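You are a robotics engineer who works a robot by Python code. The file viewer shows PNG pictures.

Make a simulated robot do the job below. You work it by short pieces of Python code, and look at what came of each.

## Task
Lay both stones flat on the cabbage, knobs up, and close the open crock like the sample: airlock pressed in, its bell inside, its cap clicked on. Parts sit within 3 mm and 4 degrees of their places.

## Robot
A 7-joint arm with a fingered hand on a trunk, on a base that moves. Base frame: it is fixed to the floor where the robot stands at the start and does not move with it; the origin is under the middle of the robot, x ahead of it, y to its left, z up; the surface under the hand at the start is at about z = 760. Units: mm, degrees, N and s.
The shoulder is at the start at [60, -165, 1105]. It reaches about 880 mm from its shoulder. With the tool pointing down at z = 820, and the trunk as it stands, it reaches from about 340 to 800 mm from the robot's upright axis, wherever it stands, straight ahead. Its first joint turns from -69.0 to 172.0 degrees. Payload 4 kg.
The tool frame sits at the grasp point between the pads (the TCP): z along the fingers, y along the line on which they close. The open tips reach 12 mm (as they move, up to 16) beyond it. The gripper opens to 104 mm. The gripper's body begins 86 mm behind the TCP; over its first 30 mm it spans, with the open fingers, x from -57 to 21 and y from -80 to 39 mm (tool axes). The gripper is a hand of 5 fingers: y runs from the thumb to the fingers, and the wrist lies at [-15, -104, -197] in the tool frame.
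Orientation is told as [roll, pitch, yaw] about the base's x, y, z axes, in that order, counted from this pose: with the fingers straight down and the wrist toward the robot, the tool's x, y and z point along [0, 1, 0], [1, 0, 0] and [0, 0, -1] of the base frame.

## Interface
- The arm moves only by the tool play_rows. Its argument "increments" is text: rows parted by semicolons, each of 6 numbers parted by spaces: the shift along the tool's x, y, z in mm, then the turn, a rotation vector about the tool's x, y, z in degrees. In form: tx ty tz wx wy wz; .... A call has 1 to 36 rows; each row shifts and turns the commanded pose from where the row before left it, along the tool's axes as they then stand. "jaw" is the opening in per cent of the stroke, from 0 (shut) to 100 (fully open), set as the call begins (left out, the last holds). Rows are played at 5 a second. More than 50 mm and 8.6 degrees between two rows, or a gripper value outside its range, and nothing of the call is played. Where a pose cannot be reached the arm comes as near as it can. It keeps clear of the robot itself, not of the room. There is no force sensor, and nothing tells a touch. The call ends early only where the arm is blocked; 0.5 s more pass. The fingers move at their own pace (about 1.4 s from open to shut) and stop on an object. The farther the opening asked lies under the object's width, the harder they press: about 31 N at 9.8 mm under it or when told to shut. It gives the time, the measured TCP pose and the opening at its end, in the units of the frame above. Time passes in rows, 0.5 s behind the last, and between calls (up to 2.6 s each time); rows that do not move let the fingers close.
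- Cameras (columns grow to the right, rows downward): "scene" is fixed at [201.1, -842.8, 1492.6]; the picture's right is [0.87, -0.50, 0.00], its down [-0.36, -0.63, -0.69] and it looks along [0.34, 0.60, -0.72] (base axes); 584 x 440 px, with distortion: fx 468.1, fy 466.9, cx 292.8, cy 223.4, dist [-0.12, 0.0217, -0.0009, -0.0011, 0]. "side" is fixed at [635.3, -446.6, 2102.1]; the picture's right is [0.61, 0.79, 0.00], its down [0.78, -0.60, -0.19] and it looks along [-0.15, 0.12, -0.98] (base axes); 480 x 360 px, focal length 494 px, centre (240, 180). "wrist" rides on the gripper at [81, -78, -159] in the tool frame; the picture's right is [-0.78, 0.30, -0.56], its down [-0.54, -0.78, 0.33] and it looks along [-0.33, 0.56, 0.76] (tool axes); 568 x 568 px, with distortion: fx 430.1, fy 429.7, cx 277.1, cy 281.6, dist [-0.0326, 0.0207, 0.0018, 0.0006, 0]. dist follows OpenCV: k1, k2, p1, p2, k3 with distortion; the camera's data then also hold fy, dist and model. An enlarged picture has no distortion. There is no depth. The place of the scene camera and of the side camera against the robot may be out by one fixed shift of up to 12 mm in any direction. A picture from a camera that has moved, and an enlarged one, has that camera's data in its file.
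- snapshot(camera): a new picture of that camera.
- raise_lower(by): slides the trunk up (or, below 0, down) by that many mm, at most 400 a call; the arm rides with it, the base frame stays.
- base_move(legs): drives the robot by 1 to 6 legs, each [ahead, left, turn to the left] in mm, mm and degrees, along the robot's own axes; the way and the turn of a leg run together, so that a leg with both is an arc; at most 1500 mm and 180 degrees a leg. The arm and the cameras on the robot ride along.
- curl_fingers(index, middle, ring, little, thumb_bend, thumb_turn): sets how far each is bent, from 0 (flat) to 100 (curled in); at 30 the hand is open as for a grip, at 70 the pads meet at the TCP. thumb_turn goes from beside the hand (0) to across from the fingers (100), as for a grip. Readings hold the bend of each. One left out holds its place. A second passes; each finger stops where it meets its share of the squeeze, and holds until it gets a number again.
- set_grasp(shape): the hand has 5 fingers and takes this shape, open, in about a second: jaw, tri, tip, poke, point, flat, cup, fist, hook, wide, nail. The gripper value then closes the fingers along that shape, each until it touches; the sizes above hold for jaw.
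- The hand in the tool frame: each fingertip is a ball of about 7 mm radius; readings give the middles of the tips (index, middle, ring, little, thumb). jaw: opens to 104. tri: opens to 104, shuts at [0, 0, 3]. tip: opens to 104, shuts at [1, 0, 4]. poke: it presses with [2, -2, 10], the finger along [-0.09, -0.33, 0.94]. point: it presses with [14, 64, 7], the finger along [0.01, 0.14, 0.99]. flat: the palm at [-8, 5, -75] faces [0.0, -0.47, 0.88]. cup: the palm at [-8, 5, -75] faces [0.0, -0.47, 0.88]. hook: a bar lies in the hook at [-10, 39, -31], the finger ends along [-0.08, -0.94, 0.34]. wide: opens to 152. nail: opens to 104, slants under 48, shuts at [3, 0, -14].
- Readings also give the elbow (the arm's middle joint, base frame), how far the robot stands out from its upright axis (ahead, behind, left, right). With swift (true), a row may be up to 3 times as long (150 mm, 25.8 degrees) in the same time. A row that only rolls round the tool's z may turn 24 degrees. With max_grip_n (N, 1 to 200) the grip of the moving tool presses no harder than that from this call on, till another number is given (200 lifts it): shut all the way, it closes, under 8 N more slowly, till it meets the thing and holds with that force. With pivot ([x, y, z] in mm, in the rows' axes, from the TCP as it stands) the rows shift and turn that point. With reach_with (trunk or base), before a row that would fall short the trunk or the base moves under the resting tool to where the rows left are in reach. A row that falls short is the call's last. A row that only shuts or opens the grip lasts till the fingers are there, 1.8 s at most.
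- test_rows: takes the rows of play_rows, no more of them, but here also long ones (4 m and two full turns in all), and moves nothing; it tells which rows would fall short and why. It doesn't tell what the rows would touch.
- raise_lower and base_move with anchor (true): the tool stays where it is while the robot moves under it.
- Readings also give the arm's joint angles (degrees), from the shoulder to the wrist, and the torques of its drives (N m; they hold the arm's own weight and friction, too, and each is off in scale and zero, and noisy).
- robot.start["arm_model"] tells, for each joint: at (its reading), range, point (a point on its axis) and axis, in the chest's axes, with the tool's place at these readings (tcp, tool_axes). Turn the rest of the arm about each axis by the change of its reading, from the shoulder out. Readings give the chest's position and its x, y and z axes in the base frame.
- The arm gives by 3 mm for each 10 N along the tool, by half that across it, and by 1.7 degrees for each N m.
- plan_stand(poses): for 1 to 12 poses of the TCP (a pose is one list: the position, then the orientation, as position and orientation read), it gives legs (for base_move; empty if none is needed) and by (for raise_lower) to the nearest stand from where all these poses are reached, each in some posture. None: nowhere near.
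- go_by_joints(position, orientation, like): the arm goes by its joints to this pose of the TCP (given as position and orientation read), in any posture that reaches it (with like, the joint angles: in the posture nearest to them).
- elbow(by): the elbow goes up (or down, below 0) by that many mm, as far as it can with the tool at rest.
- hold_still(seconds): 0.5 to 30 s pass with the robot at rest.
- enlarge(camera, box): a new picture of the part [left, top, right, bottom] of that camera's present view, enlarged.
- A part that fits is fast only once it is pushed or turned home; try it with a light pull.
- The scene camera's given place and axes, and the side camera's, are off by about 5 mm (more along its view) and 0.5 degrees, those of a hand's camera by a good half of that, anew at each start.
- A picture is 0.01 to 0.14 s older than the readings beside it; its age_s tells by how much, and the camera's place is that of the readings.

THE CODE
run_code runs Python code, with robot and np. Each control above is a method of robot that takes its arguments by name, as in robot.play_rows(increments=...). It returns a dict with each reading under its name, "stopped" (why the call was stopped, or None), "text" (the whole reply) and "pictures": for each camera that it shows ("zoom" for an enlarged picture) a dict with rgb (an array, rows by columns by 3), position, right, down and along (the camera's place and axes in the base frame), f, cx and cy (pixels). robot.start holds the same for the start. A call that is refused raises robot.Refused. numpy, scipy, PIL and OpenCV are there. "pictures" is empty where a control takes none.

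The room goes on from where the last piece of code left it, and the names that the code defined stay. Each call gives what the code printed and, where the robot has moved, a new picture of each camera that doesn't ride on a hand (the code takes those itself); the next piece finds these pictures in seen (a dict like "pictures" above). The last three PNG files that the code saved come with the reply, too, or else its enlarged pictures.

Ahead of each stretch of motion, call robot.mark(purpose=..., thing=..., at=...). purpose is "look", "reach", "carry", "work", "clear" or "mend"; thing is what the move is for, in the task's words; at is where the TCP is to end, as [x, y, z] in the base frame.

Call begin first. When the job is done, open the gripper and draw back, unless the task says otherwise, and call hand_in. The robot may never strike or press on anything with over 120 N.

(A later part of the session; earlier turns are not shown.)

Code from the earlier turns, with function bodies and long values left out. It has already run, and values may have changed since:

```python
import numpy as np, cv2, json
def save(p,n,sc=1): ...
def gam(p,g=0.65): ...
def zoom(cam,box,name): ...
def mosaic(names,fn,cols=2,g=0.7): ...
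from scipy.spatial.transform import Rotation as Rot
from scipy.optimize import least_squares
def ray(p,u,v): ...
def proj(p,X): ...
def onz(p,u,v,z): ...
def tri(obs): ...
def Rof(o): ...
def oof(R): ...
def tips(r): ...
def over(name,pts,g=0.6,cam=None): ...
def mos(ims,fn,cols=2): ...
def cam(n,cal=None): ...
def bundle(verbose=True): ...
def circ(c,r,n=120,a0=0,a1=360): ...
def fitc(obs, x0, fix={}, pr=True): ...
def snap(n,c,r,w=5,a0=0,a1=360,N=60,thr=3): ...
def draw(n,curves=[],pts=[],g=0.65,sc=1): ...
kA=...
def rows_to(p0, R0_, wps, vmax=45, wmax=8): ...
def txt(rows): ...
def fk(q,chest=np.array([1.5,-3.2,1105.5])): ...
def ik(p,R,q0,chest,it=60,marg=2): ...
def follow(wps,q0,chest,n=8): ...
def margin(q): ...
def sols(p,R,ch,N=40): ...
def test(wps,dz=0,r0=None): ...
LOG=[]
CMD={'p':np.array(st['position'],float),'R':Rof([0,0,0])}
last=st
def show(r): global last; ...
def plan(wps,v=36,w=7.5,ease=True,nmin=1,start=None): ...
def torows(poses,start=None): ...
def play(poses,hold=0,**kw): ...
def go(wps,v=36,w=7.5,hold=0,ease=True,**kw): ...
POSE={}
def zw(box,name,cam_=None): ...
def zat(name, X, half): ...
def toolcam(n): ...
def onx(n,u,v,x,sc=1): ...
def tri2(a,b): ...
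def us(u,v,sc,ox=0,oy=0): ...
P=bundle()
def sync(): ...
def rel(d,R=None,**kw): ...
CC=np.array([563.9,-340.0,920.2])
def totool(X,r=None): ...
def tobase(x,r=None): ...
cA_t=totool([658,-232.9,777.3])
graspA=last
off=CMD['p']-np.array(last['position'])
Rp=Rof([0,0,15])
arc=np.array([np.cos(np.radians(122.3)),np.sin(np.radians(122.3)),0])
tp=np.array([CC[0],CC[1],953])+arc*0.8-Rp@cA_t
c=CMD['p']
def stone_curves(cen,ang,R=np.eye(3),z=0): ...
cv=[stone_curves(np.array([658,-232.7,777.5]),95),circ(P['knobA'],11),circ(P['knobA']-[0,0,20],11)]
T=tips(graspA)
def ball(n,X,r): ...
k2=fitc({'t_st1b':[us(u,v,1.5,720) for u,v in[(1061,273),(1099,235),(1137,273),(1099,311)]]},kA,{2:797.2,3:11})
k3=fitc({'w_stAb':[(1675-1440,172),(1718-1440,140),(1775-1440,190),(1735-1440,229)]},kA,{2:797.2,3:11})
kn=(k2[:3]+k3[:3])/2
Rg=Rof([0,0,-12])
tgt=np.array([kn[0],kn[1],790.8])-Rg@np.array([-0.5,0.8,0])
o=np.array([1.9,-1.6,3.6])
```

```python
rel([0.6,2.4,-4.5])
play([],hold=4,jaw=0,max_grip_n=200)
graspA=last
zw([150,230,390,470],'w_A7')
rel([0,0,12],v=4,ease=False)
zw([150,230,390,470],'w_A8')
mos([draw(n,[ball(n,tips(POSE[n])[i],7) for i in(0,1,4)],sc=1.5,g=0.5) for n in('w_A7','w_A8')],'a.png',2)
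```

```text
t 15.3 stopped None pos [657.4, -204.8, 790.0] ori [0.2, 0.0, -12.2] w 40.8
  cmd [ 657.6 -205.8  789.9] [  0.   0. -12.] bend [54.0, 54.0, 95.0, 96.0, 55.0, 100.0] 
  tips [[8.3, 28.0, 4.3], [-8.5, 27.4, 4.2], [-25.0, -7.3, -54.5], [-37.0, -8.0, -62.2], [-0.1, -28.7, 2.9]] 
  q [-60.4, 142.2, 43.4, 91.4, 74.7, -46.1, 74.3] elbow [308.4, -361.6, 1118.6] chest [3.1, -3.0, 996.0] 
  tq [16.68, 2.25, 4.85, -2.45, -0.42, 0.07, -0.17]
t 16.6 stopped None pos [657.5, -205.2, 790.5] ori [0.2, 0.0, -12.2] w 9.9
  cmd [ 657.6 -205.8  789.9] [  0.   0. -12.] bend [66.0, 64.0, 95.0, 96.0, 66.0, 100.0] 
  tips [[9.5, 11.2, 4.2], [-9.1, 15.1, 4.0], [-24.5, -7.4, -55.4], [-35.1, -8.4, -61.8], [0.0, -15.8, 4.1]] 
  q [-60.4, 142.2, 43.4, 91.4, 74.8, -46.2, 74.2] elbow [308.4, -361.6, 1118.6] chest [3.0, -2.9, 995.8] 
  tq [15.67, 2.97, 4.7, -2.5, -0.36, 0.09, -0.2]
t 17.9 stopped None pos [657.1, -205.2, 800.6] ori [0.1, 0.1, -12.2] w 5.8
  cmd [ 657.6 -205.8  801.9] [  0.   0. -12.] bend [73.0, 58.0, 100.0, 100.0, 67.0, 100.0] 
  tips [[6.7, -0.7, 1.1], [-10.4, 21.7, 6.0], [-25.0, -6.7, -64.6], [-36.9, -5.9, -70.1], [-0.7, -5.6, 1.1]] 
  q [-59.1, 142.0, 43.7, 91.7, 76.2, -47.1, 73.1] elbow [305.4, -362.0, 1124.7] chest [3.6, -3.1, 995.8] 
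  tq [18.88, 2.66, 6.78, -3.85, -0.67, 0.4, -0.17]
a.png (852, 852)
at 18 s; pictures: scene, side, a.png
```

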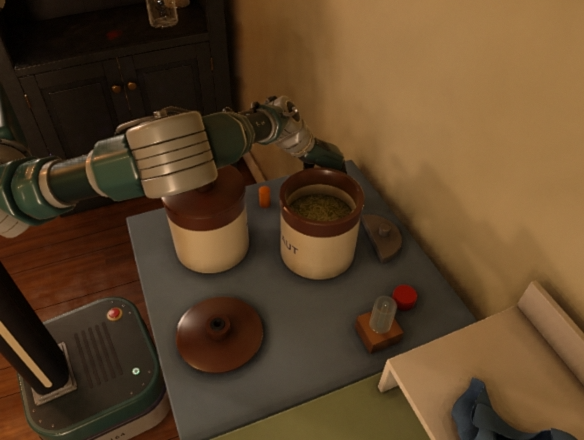

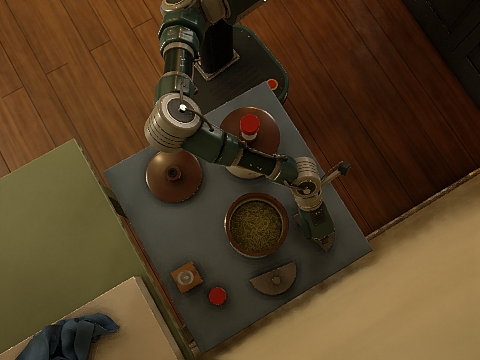

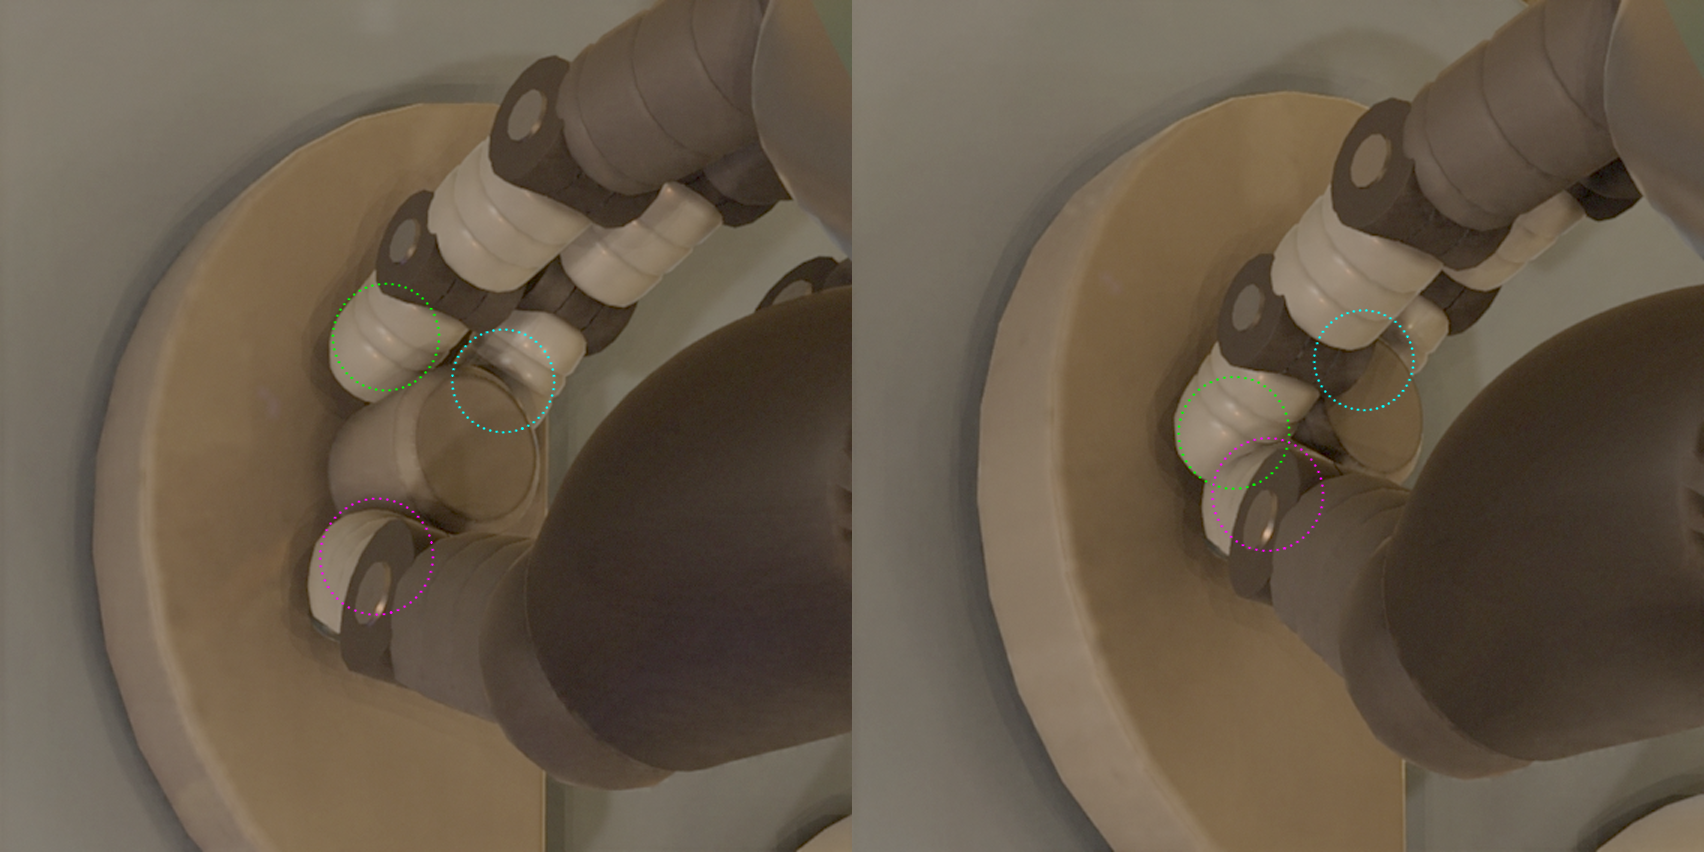

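```python
robot.mark(purpose='mend',thing='first stone',at=[657,-205,822])
rel([0,0,-10],v=5,ease=False)
play([],hold=2,jaw=45)
rel([0,0,30],v=20)
show(robot.set_grasp(shape='tip'))
zw([100,230,380,510],'w_A9')
zw([275,195,355,255],'t_A9')
mos([draw('w_A9',[ball('w_A9',tips(last)[i],7) for i in(0,4)]+[circ(kn,11),stone_curves(np.array([658.5,-235.5,777.5]),95)],sc=1.6,g=0.5),draw('t_A9',[stone_curves(np.array([658.5,-235.5,777.5]),95)],sc=1.6)],'a.png',2)
```

```text
t 18.9 stopped None pos [657.3, -203.6, 793.2] ori [0.2, -0.2, -12.2] w 5.8
  cmd [ 657.6 -205.8  791.9] [  0.   0. -12.] bend [73.0, 61.0, 100.0, 100.0, 67.0, 100.0] 
  tips [[7.5, -3.0, 0.3], [-9.1, 18.5, 5.0], [-25.4, -3.8, -65.6], [-37.9, -4.4, -69.2], [0.3, -9.0, 1.5]] 
  q [-60.2, 142.3, 43.3, 91.5, 74.8, -46.1, 74.3] elbow [307.5, -360.7, 1122.4] chest [2.9, -2.6, 995.9] 
  tq [15.82, 2.66, 4.5, -3.56, -0.52, 0.03, -0.12]
t 20.8 stopped None pos [655.6, -204.9, 789.5] ori [0.2, 0.2, -12.2] w 50.4
  cmd [ 657.6 -205.8  791.9] [  0.   0. -12.] bend [52.0, 49.0, 95.0, 96.0, 51.0, 100.0] 
  tips [[8.2, 30.8, 3.7], [-7.9, 35.3, 4.2], [-24.6, -7.2, -56.0], [-35.9, -8.4, -61.7], [0.9, -31.6, 2.7]] 
  q [-60.4, 142.4, 43.3, 91.3, 74.9, -46.1, 74.3] elbow [312.7, -361.9, 1121.1] chest [3.2, -3.0, 995.8] 
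  tq [17.23, 3.06, 5.37, -3.02, -0.38, 0.25, -0.19]
t 21.8 stopped None pos [654.6, -204.7, 820.5] ori [0.2, 0.2, -12.2] w 46.1
  cmd [ 657.6 -205.8  821.9] [  0.   0. -12.] bend [52.0, 52.0, 95.0, 96.0, 53.0, 100.0] 
  tips [[9.2, 29.3, 4.7], [-7.3, 29.9, 3.9], [-24.6, -7.2, -56.0], [-35.9, -8.4, -61.7], [0.0, -31.5, 3.3]] 
  q [-57.1, 141.9, 44.1, 91.7, 78.6, -48.4, 71.0] elbow [301.2, -363.0, 1134.2] chest [3.3, -3.0, 995.8] 
  tq [16.94, 2.47, 5.57, -3.31, -0.63, 0.39, -0.19]
t 22.7 stopped None pos [654.4, -205.2, 820.1] ori [0.2, 0.2, -12.2] w 94.2
  cmd [ 657.6 -205.8  821.9] [  0.   0. -12.] bend [32.0, 92.0, 95.0, 96.0, 34.0, 97.0] 
  tips [[0.9, 54.2, 3.2], [-8.7, -3.7, -44.8], [-24.6, -7.2, -56.0], [-35.9, -8.4, -61.7], [0.2, -59.2, 2.1]] 
  q [-57.1, 141.9, 44.0, 91.7, 78.6, -48.3, 71.0] elbow [301.2, -363.0, 1134.2] chest [3.3, -3.0, 995.8] 
  tq [17.47, 3.39, 5.82, -3.4, -0.47, 0.32, -0.14]
a.png (909, 909)
at 23 s; pictures: scene, side, a.png
```

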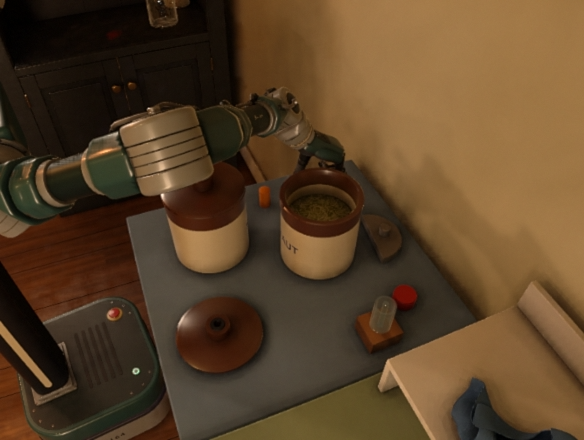

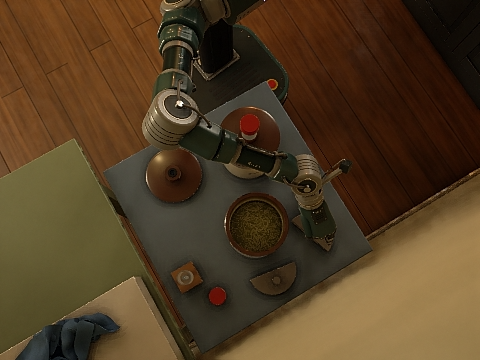

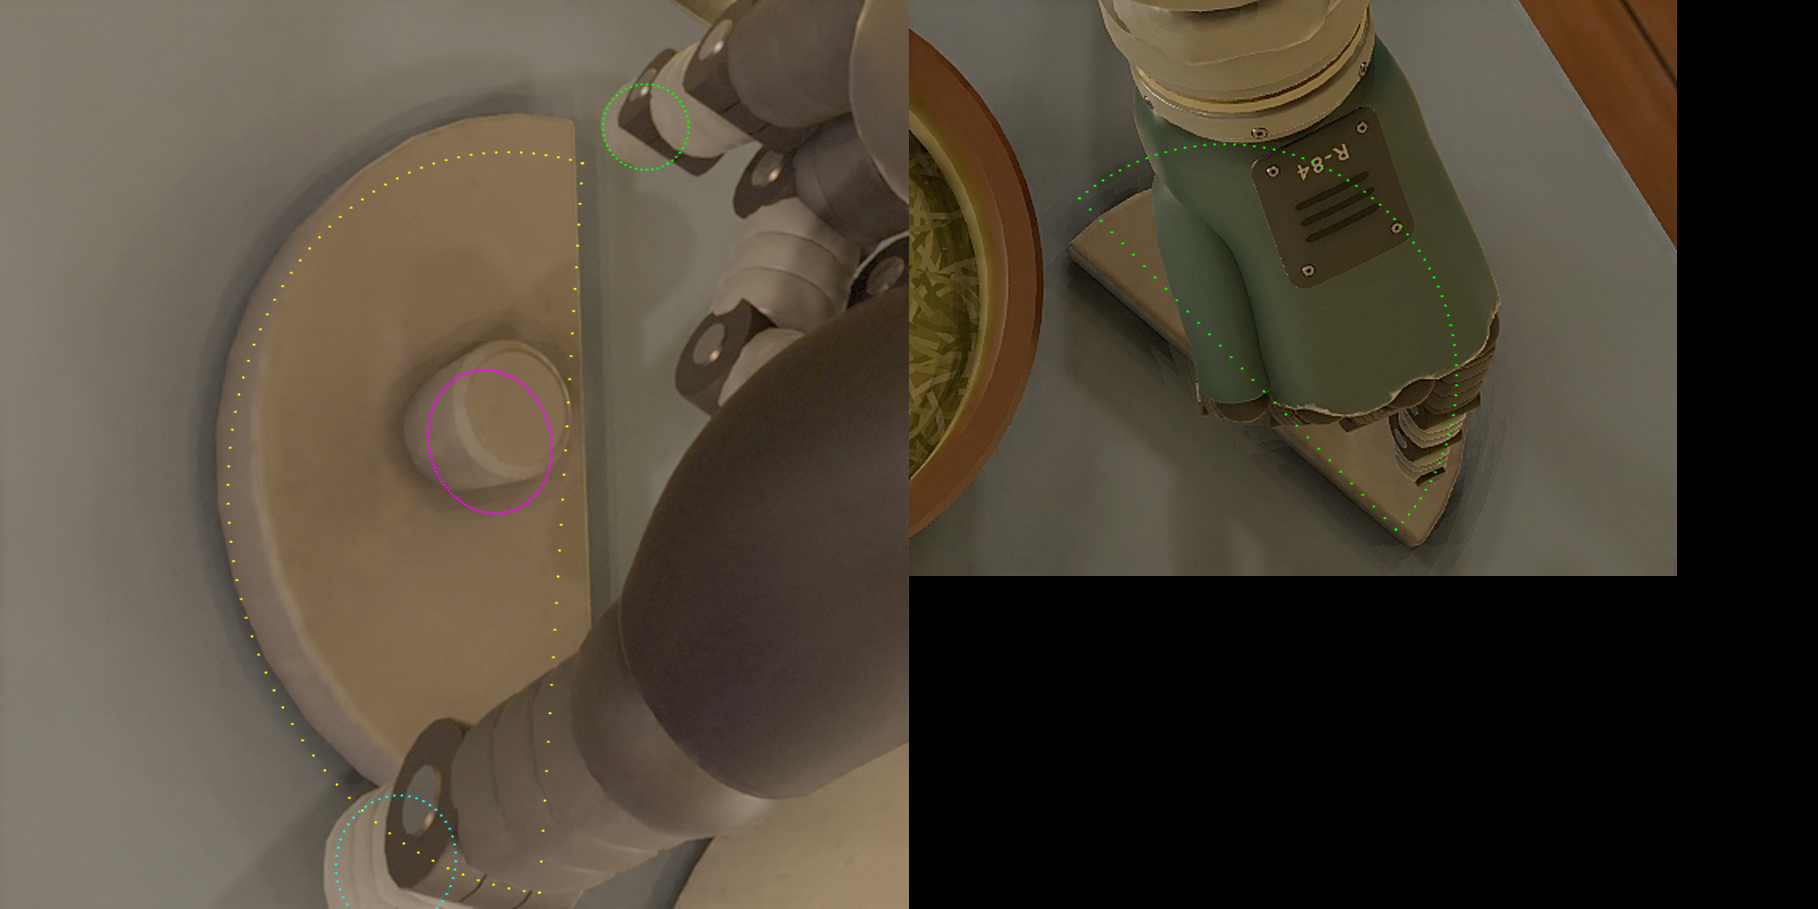

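```python
OFF=np.array([-1.3,1.0,-1.0])
def est(): return CMD['p']+OFF
def camE(n,p=None,R=None):
    # wrist camera placed by my best estimate of the tool pose rather than by one noisy reading
    t=toolcam(n); p=est() if p is None else p; R=Rof(POSE[n]['orientation']) if R is None else R
    q=dict(t); q['position']=p+R@t['position']
    for k in('right','down','along'): q[k]=R@t[k]
    return q
def fitE(c,pts,z,r=None):
    Q=np.array([onz(c,u,v,z) for u,v in pts])
    s=least_squares(lambda x:np.hypot(Q[:,0]-x[0],Q[:,1]-x[1])-(x[2] if r is None else r),np.append(Q[:,:2].mean(0),10),loss='soft_l1',f_scale=.5)
    return np.array([s.x[0],s.x[1],z,s.x[2] if r is None else r])
c=camE('w_A9')
kk=fitE(c,[us(u,v,1.6) for u,v in[(453,400),(505,340),(573,415),(520,477),(465,450),(550,362)]],796.2); print('knob',kk)
print('corner w',onz(c,*us(575,121,1.6),777.3),'edge',onz(c,*us(589,600,1.6),777.3))
c1_=onz(cam('t_A9'),*us(1071,243,1.6,909),777.3);c2_=onz(cam('t_A9'),*us(1421,545,1.6,909),777.3);print(c1_,c2_,np.degrees(np.arctan2(*(c2_-c1_)[[1,0]])))
e=(c2_-c1_)/np.linalg.norm(c2_-c1_); print('knob from side',(c1_+c2_)/2+25.7*np.array([-e[1],e[0],0]))
aa=fitE(c,[us(u,v,1.6) for u,v in[(575,121),(490,114),(400,148),(305,240),(255,400),(262,520),(305,670),(375,760)]],777.3); print('arc',aa)
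```

```text
knob [ 664.3 -210.9  796.2   11.1]
corner w [ 731.4 -224.9  777.3] edge [ 642.8 -241.5  777.3]
[ 604.4 -248.3  777.3] [ 728.5 -224.8  777.3] 10.710046348753579
knob from side [ 661.7 -211.3  777.3]
arc [ 668.3 -239.9  777.3   65.3]
at 23 s; pictures: none, as the robot has not moved
```

```python
Rg=Rof([0,0,-2])
d=np.array([8.0-0.5,-6.1+0.6,-30.0])-Rg@np.array([0.5,0,0])
robot.mark(purpose='mend',thing='first stone',at=(est()+d).tolist())
c=CMD['p']
go([(c+[d[0],d[1],-12],Rg),(c+d,Rg)],v=9,w=4,jaw=33)
zw([150,230,390,470],'w_A10')
def knobt(n,pts,zt,r=11):
    return fitE(toolcam(n),pts,zt,r)
mos([draw('w_A10',[ball('w_A10',tips(last)[i],7) for i in(0,4)]+[circ(tobase([0.5,0,-6]),11)],sc=1.8,g=0.5)],'a.png',1)
```

```text
t 24.5 stopped None pos [665.5, -210.0, 791.7] ori [0.1, 0.2, -2.2] w 33.9
  cmd [ 665.1 -211.8  791.9] [ 0.  0. -2.] bend [56.0, 93.0, 95.0, 96.0, 56.0, 100.0] 
  tips [[0.1, 24.0, 3.8], [-8.6, -4.1, -47.0], [-24.6, -7.2, -56.0], [-35.9, -8.4, -61.7], [0.0, -25.4, 2.9]] 
  q [-61.4, 140.1, 44.3, 88.5, 80.4, -40.3, 58.1] elbow [304.5, -372.3, 1111.1] chest [3.4, -3.1, 995.8] 
  tq [17.65, 2.57, 6.07, -3.24, -0.42, 0.51, -0.17]
a.png (1022, 1022)
at 25 s; pictures: scene, side, a.png
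```

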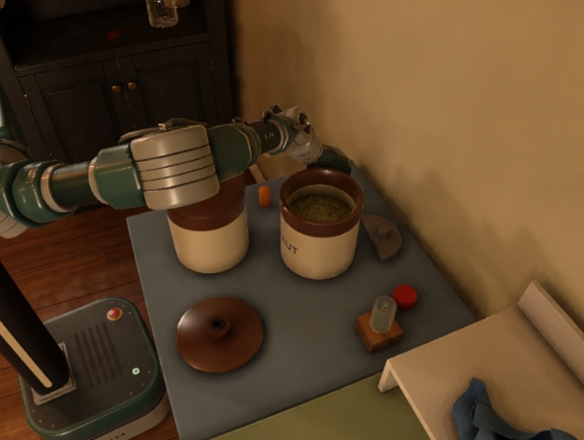

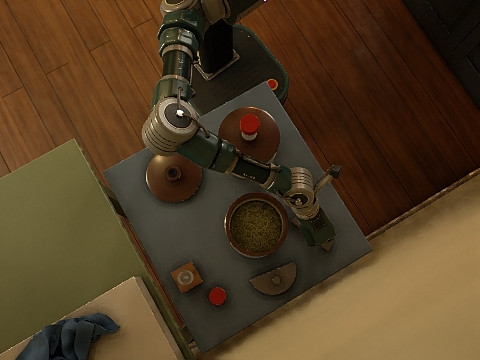

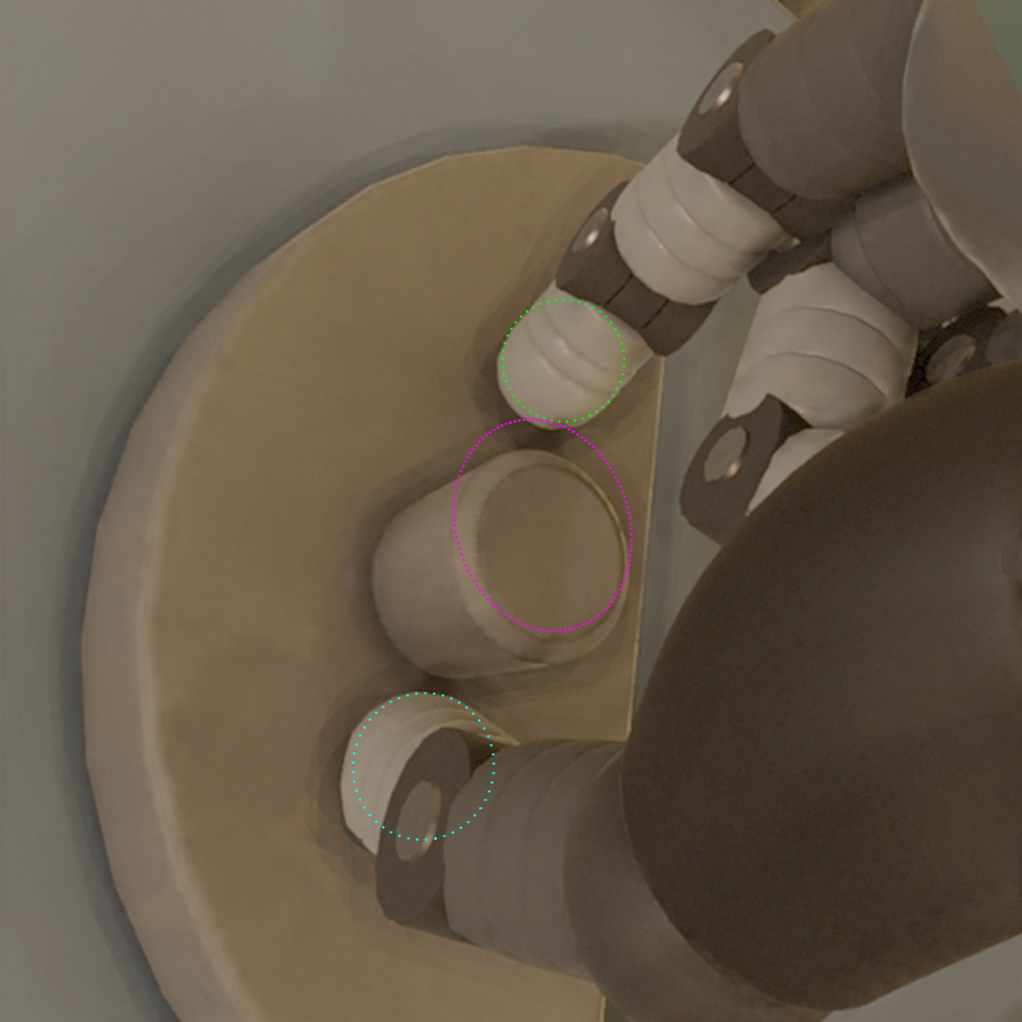

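```python
pts=[us(u,v,1.8) for u,v in[(452,535),(475,470),(528,450),(590,478),(629,560),(610,635),(555,663),(490,630)]]
for zt in(-3.5,-4.5,-5.5,-6.5): print(fitE(toolcam('w_A10'),pts,zt))
print('tips seen',onz(toolcam('w_A10'),*us(556,368,1.8),4.3),onz(toolcam('w_A10'),*us(416,768,1.8),3.4))
ap=[us(u,v,1.8) for u,v in[(640,161),(530,146),(440,160),(365,190),(255,285),(180,440),(148,620),(160,810),(225,990)]]
for zt in(12,14,16): print(fitE(toolcam('w_A10'),ap,zt),onz(toolcam('w_A10'),*us(662,360,1.8),zt),onz(toolcam('w_A10'),*us(604,1010,1.8),zt))
```

```text
[-1.7 -1.9 -3.5 11.1]
[-1.2 -2.4 -4.5 11. ]
[-0.7 -2.9 -5.5 11. ]
[-0.2 -3.4 -6.5 10.9]
tips seen [ 0.4 22.9  4.3] [  0.4 -25.8   3.4]
[-28.    2.6  12.   63.4] [-16.9  37.2  12. ] [-34.3 -36.2  12. ]
[-29.2   3.6  14.   64.1] [-18.   38.6  14. ] [-35.6 -35.7  14. ]
[-30.5   4.5  16.   64.8] [-19.1  39.9  16. ] [-37.  -35.2  16. ]
at 25 s; pictures: none, as the robot has not moved
```

```python
rel([-1.3,-1.6,0],hold=4,jaw=11)
graspA=last
zw([150,230,390,470],'w_A11')
robot.mark(purpose='carry',thing='first stone',at=[548,-314,891])
rel([0,0,14],v=5,ease=False)
zw([150,230,390,470],'w_A12')
mos([draw(n,[ball(n,tips(POSE[n])[i],7) for i in(0,4)],sc=1.5,g=0.5) for n in('w_A11','w_A12')],'a.png',2)
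```

```text
t 26.0 stopped None pos [662.3, -213.6, 790.7] ori [0.2, 0.2, -2.2] w 16.0
  cmd [ 663.8 -213.4  791.9] [ 0.  0. -2.] bend [65.0, 99.0, 100.0, 100.0, 62.0, 100.0] 
  tips [[1.2, 14.2, 3.6], [-9.5, -2.8, -56.1], [-24.9, -6.6, -62.6], [-35.5, -7.0, -68.7], [1.7, -14.7, 2.3]] 
  q [-61.3, 139.8, 44.1, 89.0, 80.0, -40.2, 58.3] elbow [305.0, -372.8, 1114.4] chest [3.3, -3.1, 995.8] 
  tq [18.15, 2.72, 6.17, -3.51, -0.47, 0.45, -0.13]
t 27.1 stopped None pos [663.2, -213.5, 805.3] ori [0.1, 0.2, -2.2] w 16.8
  cmd [ 663.8 -213.4  805.9] [ 0.  0. -2.] bend [65.0, 100.0, 100.0, 100.0, 63.0, 100.0] 
  tips [[1.2, 14.2, 3.6], [-8.7, -2.9, -59.1], [-25.9, -3.9, -65.6], [-37.1, -4.8, -70.0], [-0.5, -15.4, 2.1]] 
  q [-59.8, 139.6, 44.6, 89.0, 82.0, -41.5, 56.6] elbow [300.6, -377.3, 1118.3] chest [3.6, -3.2, 995.8] 
  tq [19.19, 3.9, 6.89, -3.92, -0.51, 0.62, -0.15]
a.png (852, 852)
at 27 s; pictures: scene, side, a.png
```

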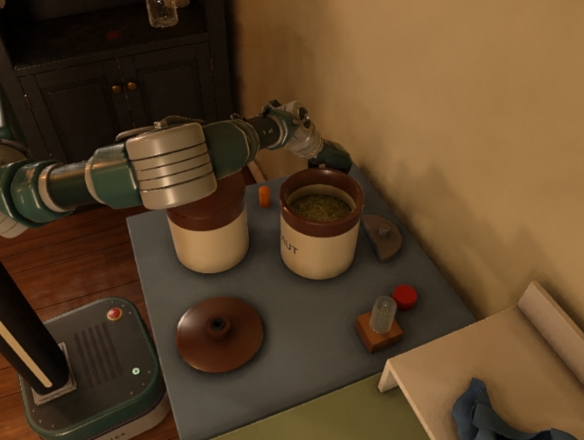

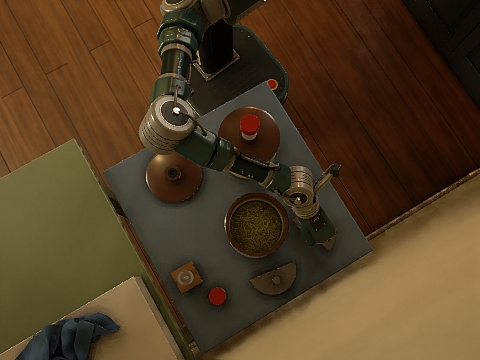

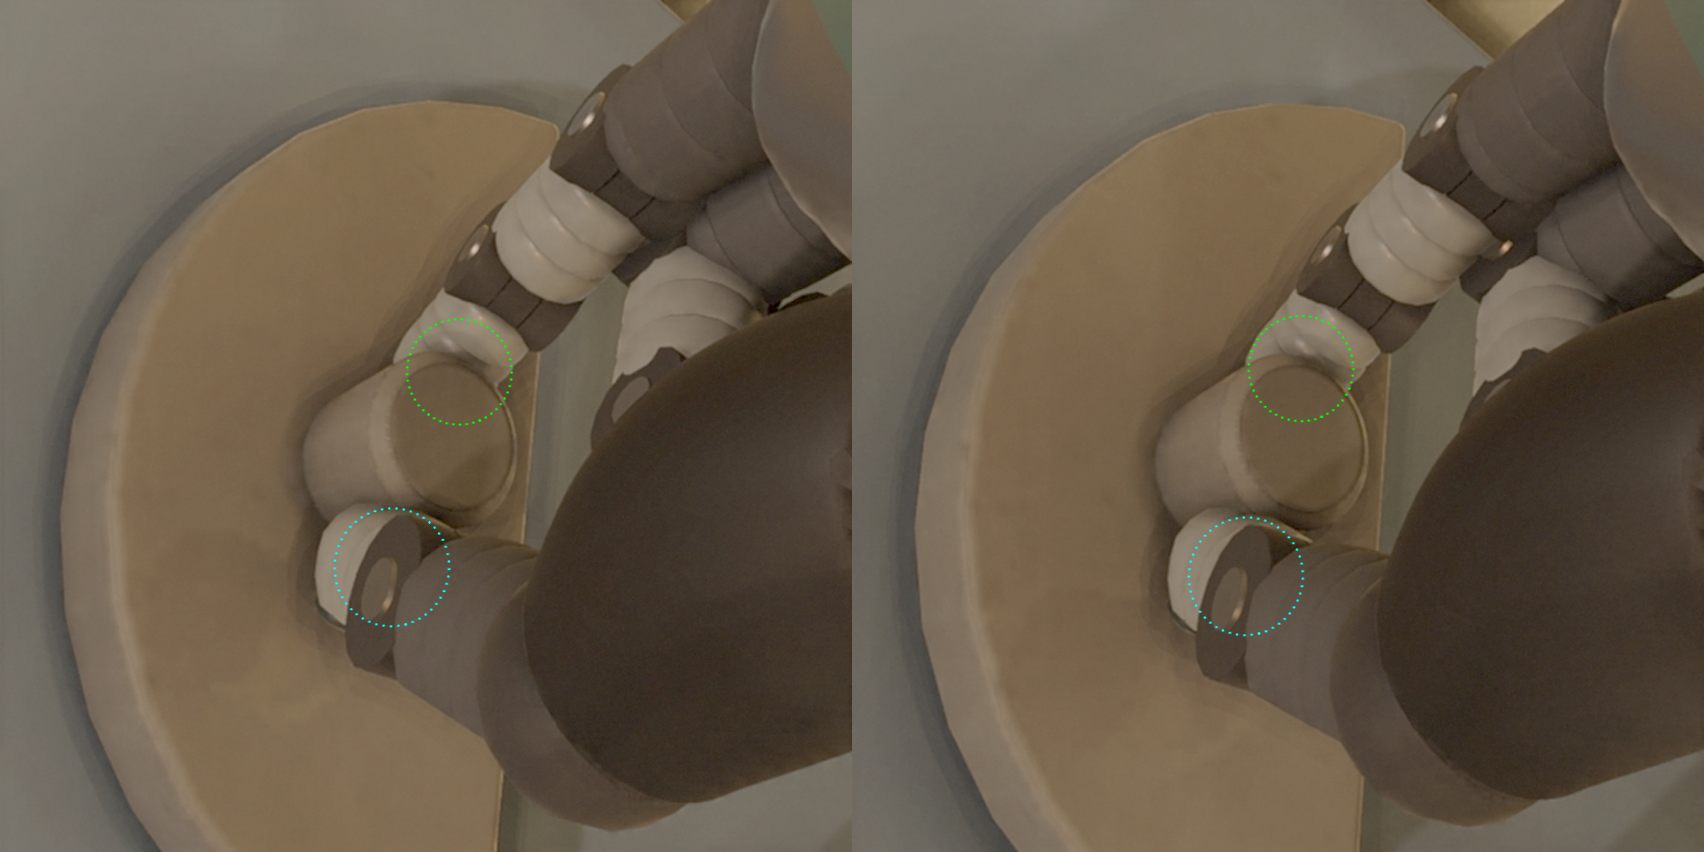

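```python
cA_t=np.array([-27.1,5.7,13.5]); dA=103.3
Rp=Rof([0,0,15]); al=15+dA; arc=np.array([np.cos(np.radians(al)),np.sin(np.radians(al)),0])
tp=np.array([CC[0],CC[1],950])+arc*0.8-Rp@cA_t; print(tp)
c=CMD['p']
go([(c+[0,0,25],CMD['R']),(c+[-2,0,120],CMD['R']),([645,-230,970],[0,0,2]),([585,-290,975],[0,0,11]),(tp-OFF,Rp)],v=26,w=5)
zw(None,'w_A13'); zat('s_A13',CC+[0,0,30],60); zat('t_A13',CC+[0,0,20],45)
cv=[stone_curves(tobase(cA_t),al),stone_curves(tobase(cA_t),al,z=-17),circ(CC,66.5)]
mos([draw('s_A13',cv,sc=1.5),draw('t_A13',cv,sc=1.7)],'a.png');mos([draw('w_A13',cv,sc=1.7)],'b.png',1)
```

```text
[ 551.  -314.6  963.5]
t 30.1 stopped None pos [553.5, -314.0, 962.8] ori [0.2, 0.0, 14.5] w 16.7
  cmd [ 552.3 -315.6  964.5] [ 0.  0. 15.] bend [64.0, 100.0, 100.0, 100.0, 63.0, 100.0] 
  tips [[1.0, 14.0, 3.9], [-8.7, -2.9, -59.1], [-25.9, -3.9, -65.6], [-37.1, -4.8, -70.0], [1.0, -15.2, 2.0]] 
  q [-37.3, 113.6, 51.6, 97.3, 102.6, -62.4, 12.3] elbow [159.7, -470.1, 1107.5] chest [2.9, -2.8, 993.2] 
  tq [12.49, 9.64, 8.03, -3.04, -0.07, 0.97, -0.16]
a.png (876, 664)
b.png (966, 966)
at 30 s; pictures: scene, side, a.png, b.png
```

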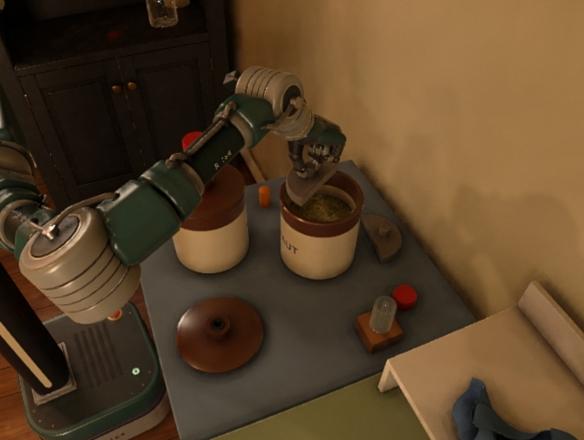

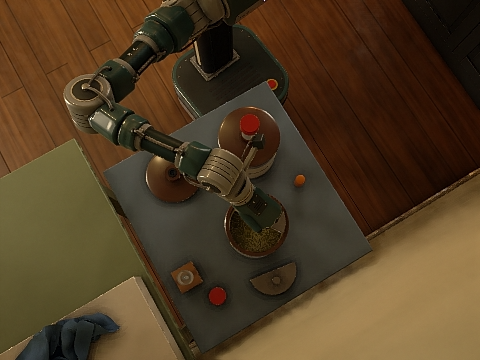

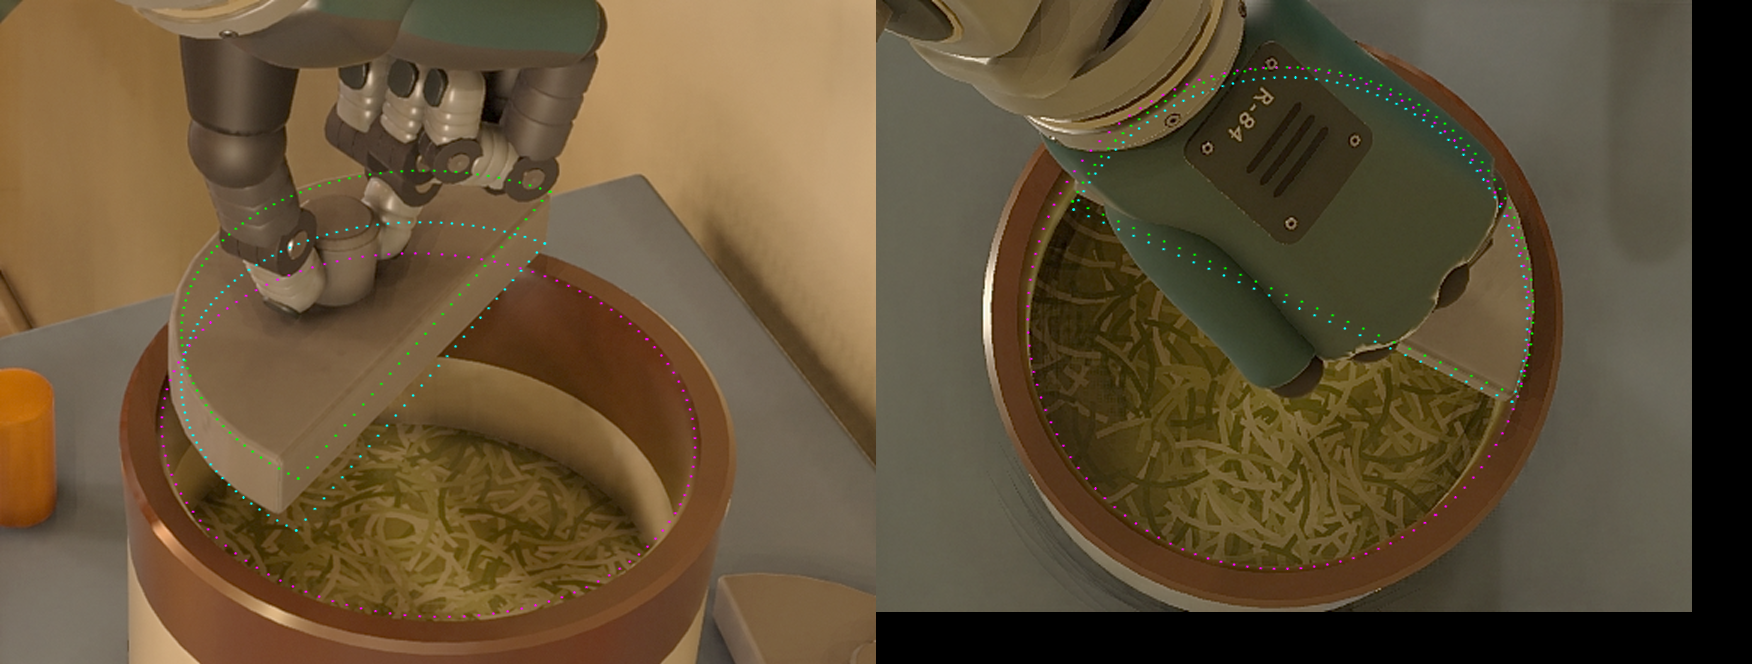

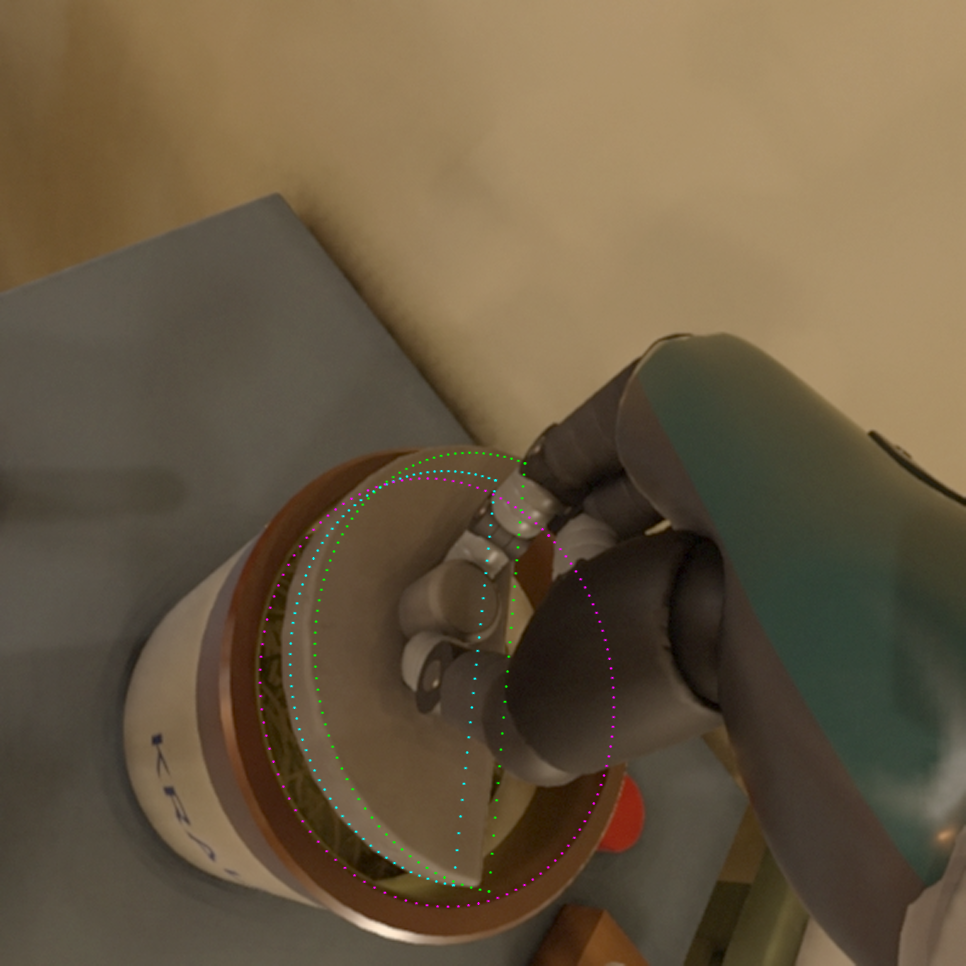

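```python
# stone model: x toward the arc, y along the flat edge, z up, origin = circle centre on the top face
SM={'c+':[2.4,62.6,0],'c-':[2.4,-62.6,0],'b+':[2.4,62.6,-16.5],'b-':[2.4,-62.6,-16.5],'k':[28.2,0,20]}
def fitstone(obs,x0,arcs=[],free=False):
    def pose(x): return x[:3],Rot.from_euler('xyz',[x[4],x[5],x[3]],degrees=True).as_matrix()
    def res(x):
        p,R=pose(x); r=[]
        for k,c,uv in obs:
            X=p+R@np.array(SM[k]); d=(X-c['position'])@c['along']; r+=list((proj(c,X)[0]-uv)*d/c['f'])
        for c,z,uv in arcs:
            o,d=ray(c,*uv); o=R.T@(o-p); d=R.T@d; Q=o+d*(z-o[2])/d[2]; r.append(np.hypot(Q[0],Q[1])-63)
        return np.array(r+[x[4]/6,x[5]/6])
    s=least_squares(res,x0,loss='soft_l1'); print('stone',s.x,'res',s.fun.round(1)); return s.x
cs,ct,cw=cam('s_A13'),cam('t_A13'),cam('w_A13')
obs=[('c+',cs,us(284,459,1.5)),('b+',cs,us(279,514,1.5)),('c-',cs,us(552,194,1.5)),('b-',cs,us(545,248,1.5)),('k',cs,us(345,213,1.5)),('c-',ct,us(1511,395,1.7,876))]
arcs=[(ct,0,us(1533,310,1.7,876)),(ct,0,us(1513,215,1.7,876)),(cs,0,us(169,325,1.5)),(cs,0,us(200,250,1.5)),(cs,-16.5,us(210,460,1.5))]
x=fitstone(obs,[564,-340,950,118,0,0],arcs)
cwt=toolcam('w_A13'); 
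rw=fitE(cw,[us(u,v,1.7) for u,v in[(256,660),(280,545),(280,790),(350,880),(440,910),(520,893),(560,860)]],920.2); print('rim seen by wrist (reading)',rw)
x2=fitstone(obs+[('c+',cw,us(481,886,1.7)),('k',cw,us(467,598,1.7))],x,arcs+[(cw,0,us(u,v,1.7)) for u,v in[(306,640),(330,775),(460,447),(400,460)]])
print(tobase(cA_t),est(),CC)
zat('s_A14',np.array(last['position'])+[0,0,30],48)
mos([draw('s_A14',pts=tips(last),sc=2)],'a.png',1)
```

```text
stone [ 564.3 -338.4  951.7  116.2    2.2   -0.7] res [-0.   0.1  0.3 -0.6 -0.1  0.3 -0.1 -0.4 -1.2  0.9 -0.   0.8  0.5 -0.4  1.1 -0.5 -0.1  0.4 -0.1]
rim seen by wrist (reading) [ 566.8 -339.   920.2   70.3]
stone [ 565.  -336.6  950.3  115.9    2.1    0.8] res [-0.6 -0.1  0.  -0.7 -0.3  0.2  0.1 -0.4 -1.9  1.1  1.6  0.7 -0.2  0.5  0.4  1.1 -1.2 -2.   0.8 -0.  -0.4  0.   2.2  0.9  1.   0.3  0.1]
[ 565.8 -338.8  949.2] [ 551.  -314.6  963.5] [ 563.9 -340.   920.2]
a.png (1168, 886)
at 30 s; pictures: a.png
```

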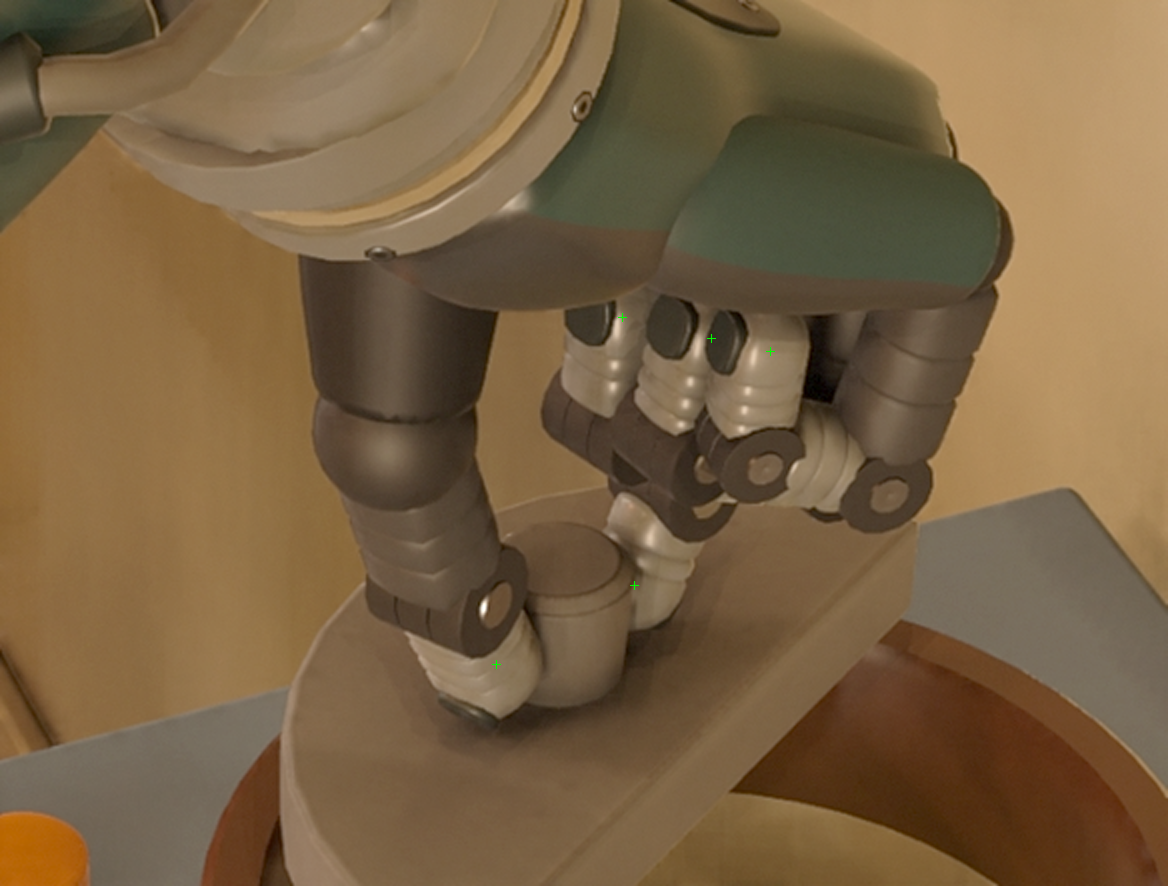

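```python
c=CMD['p'].copy(); sh=np.array([-0.4,-1.4,0])
go([(c+sh+[0,0,-10],CMD['R']),(c+sh+[0,0,-75],CMD['R'])],v=10)
zw(None,'w_A15'); zat('s_A15',CC+[0,0,10],60); zat('t_A15',CC+[0,0,20],45)
cv=[stone_curves(np.array([563.9,-339.8,877]),116),circ(CC,66.5)]
mos([draw('s_A15',cv,sc=1.5),draw('t_A15',cv,sc=1.7)],'a.png');mos([draw('w_A15',cv,sc=1.7)],'b.png',1)
```

```text
t 32.1 stopped None pos [552.6, -315.0, 889.6] ori [0.2, -0.1, 14.5] w 16.6
  cmd [ 551.9 -317.   889.5] [ 0.  0. 15.] bend [64.0, 100.0, 100.0, 100.0, 63.0, 100.0] 
  tips [[1.0, 14.0, 3.9], [-8.7, -2.9, -59.1], [-25.9, -3.9, -65.6], [-37.1, -4.8, -70.0], [-0.3, -15.5, 1.7]] 
  q [-43.3, 109.7, 49.0, 102.5, 95.6, -54.6, 15.1] elbow [157.5, -481.6, 1080.0] chest [1.9, -4.3, 996.2] 
  tq [10.65, 8.55, 6.57, -1.35, -0.1, 0.63, -0.1]
a.png (876, 664)
b.png (966, 966)
at 32 s; pictures: scene, side, a.png, b.png
```

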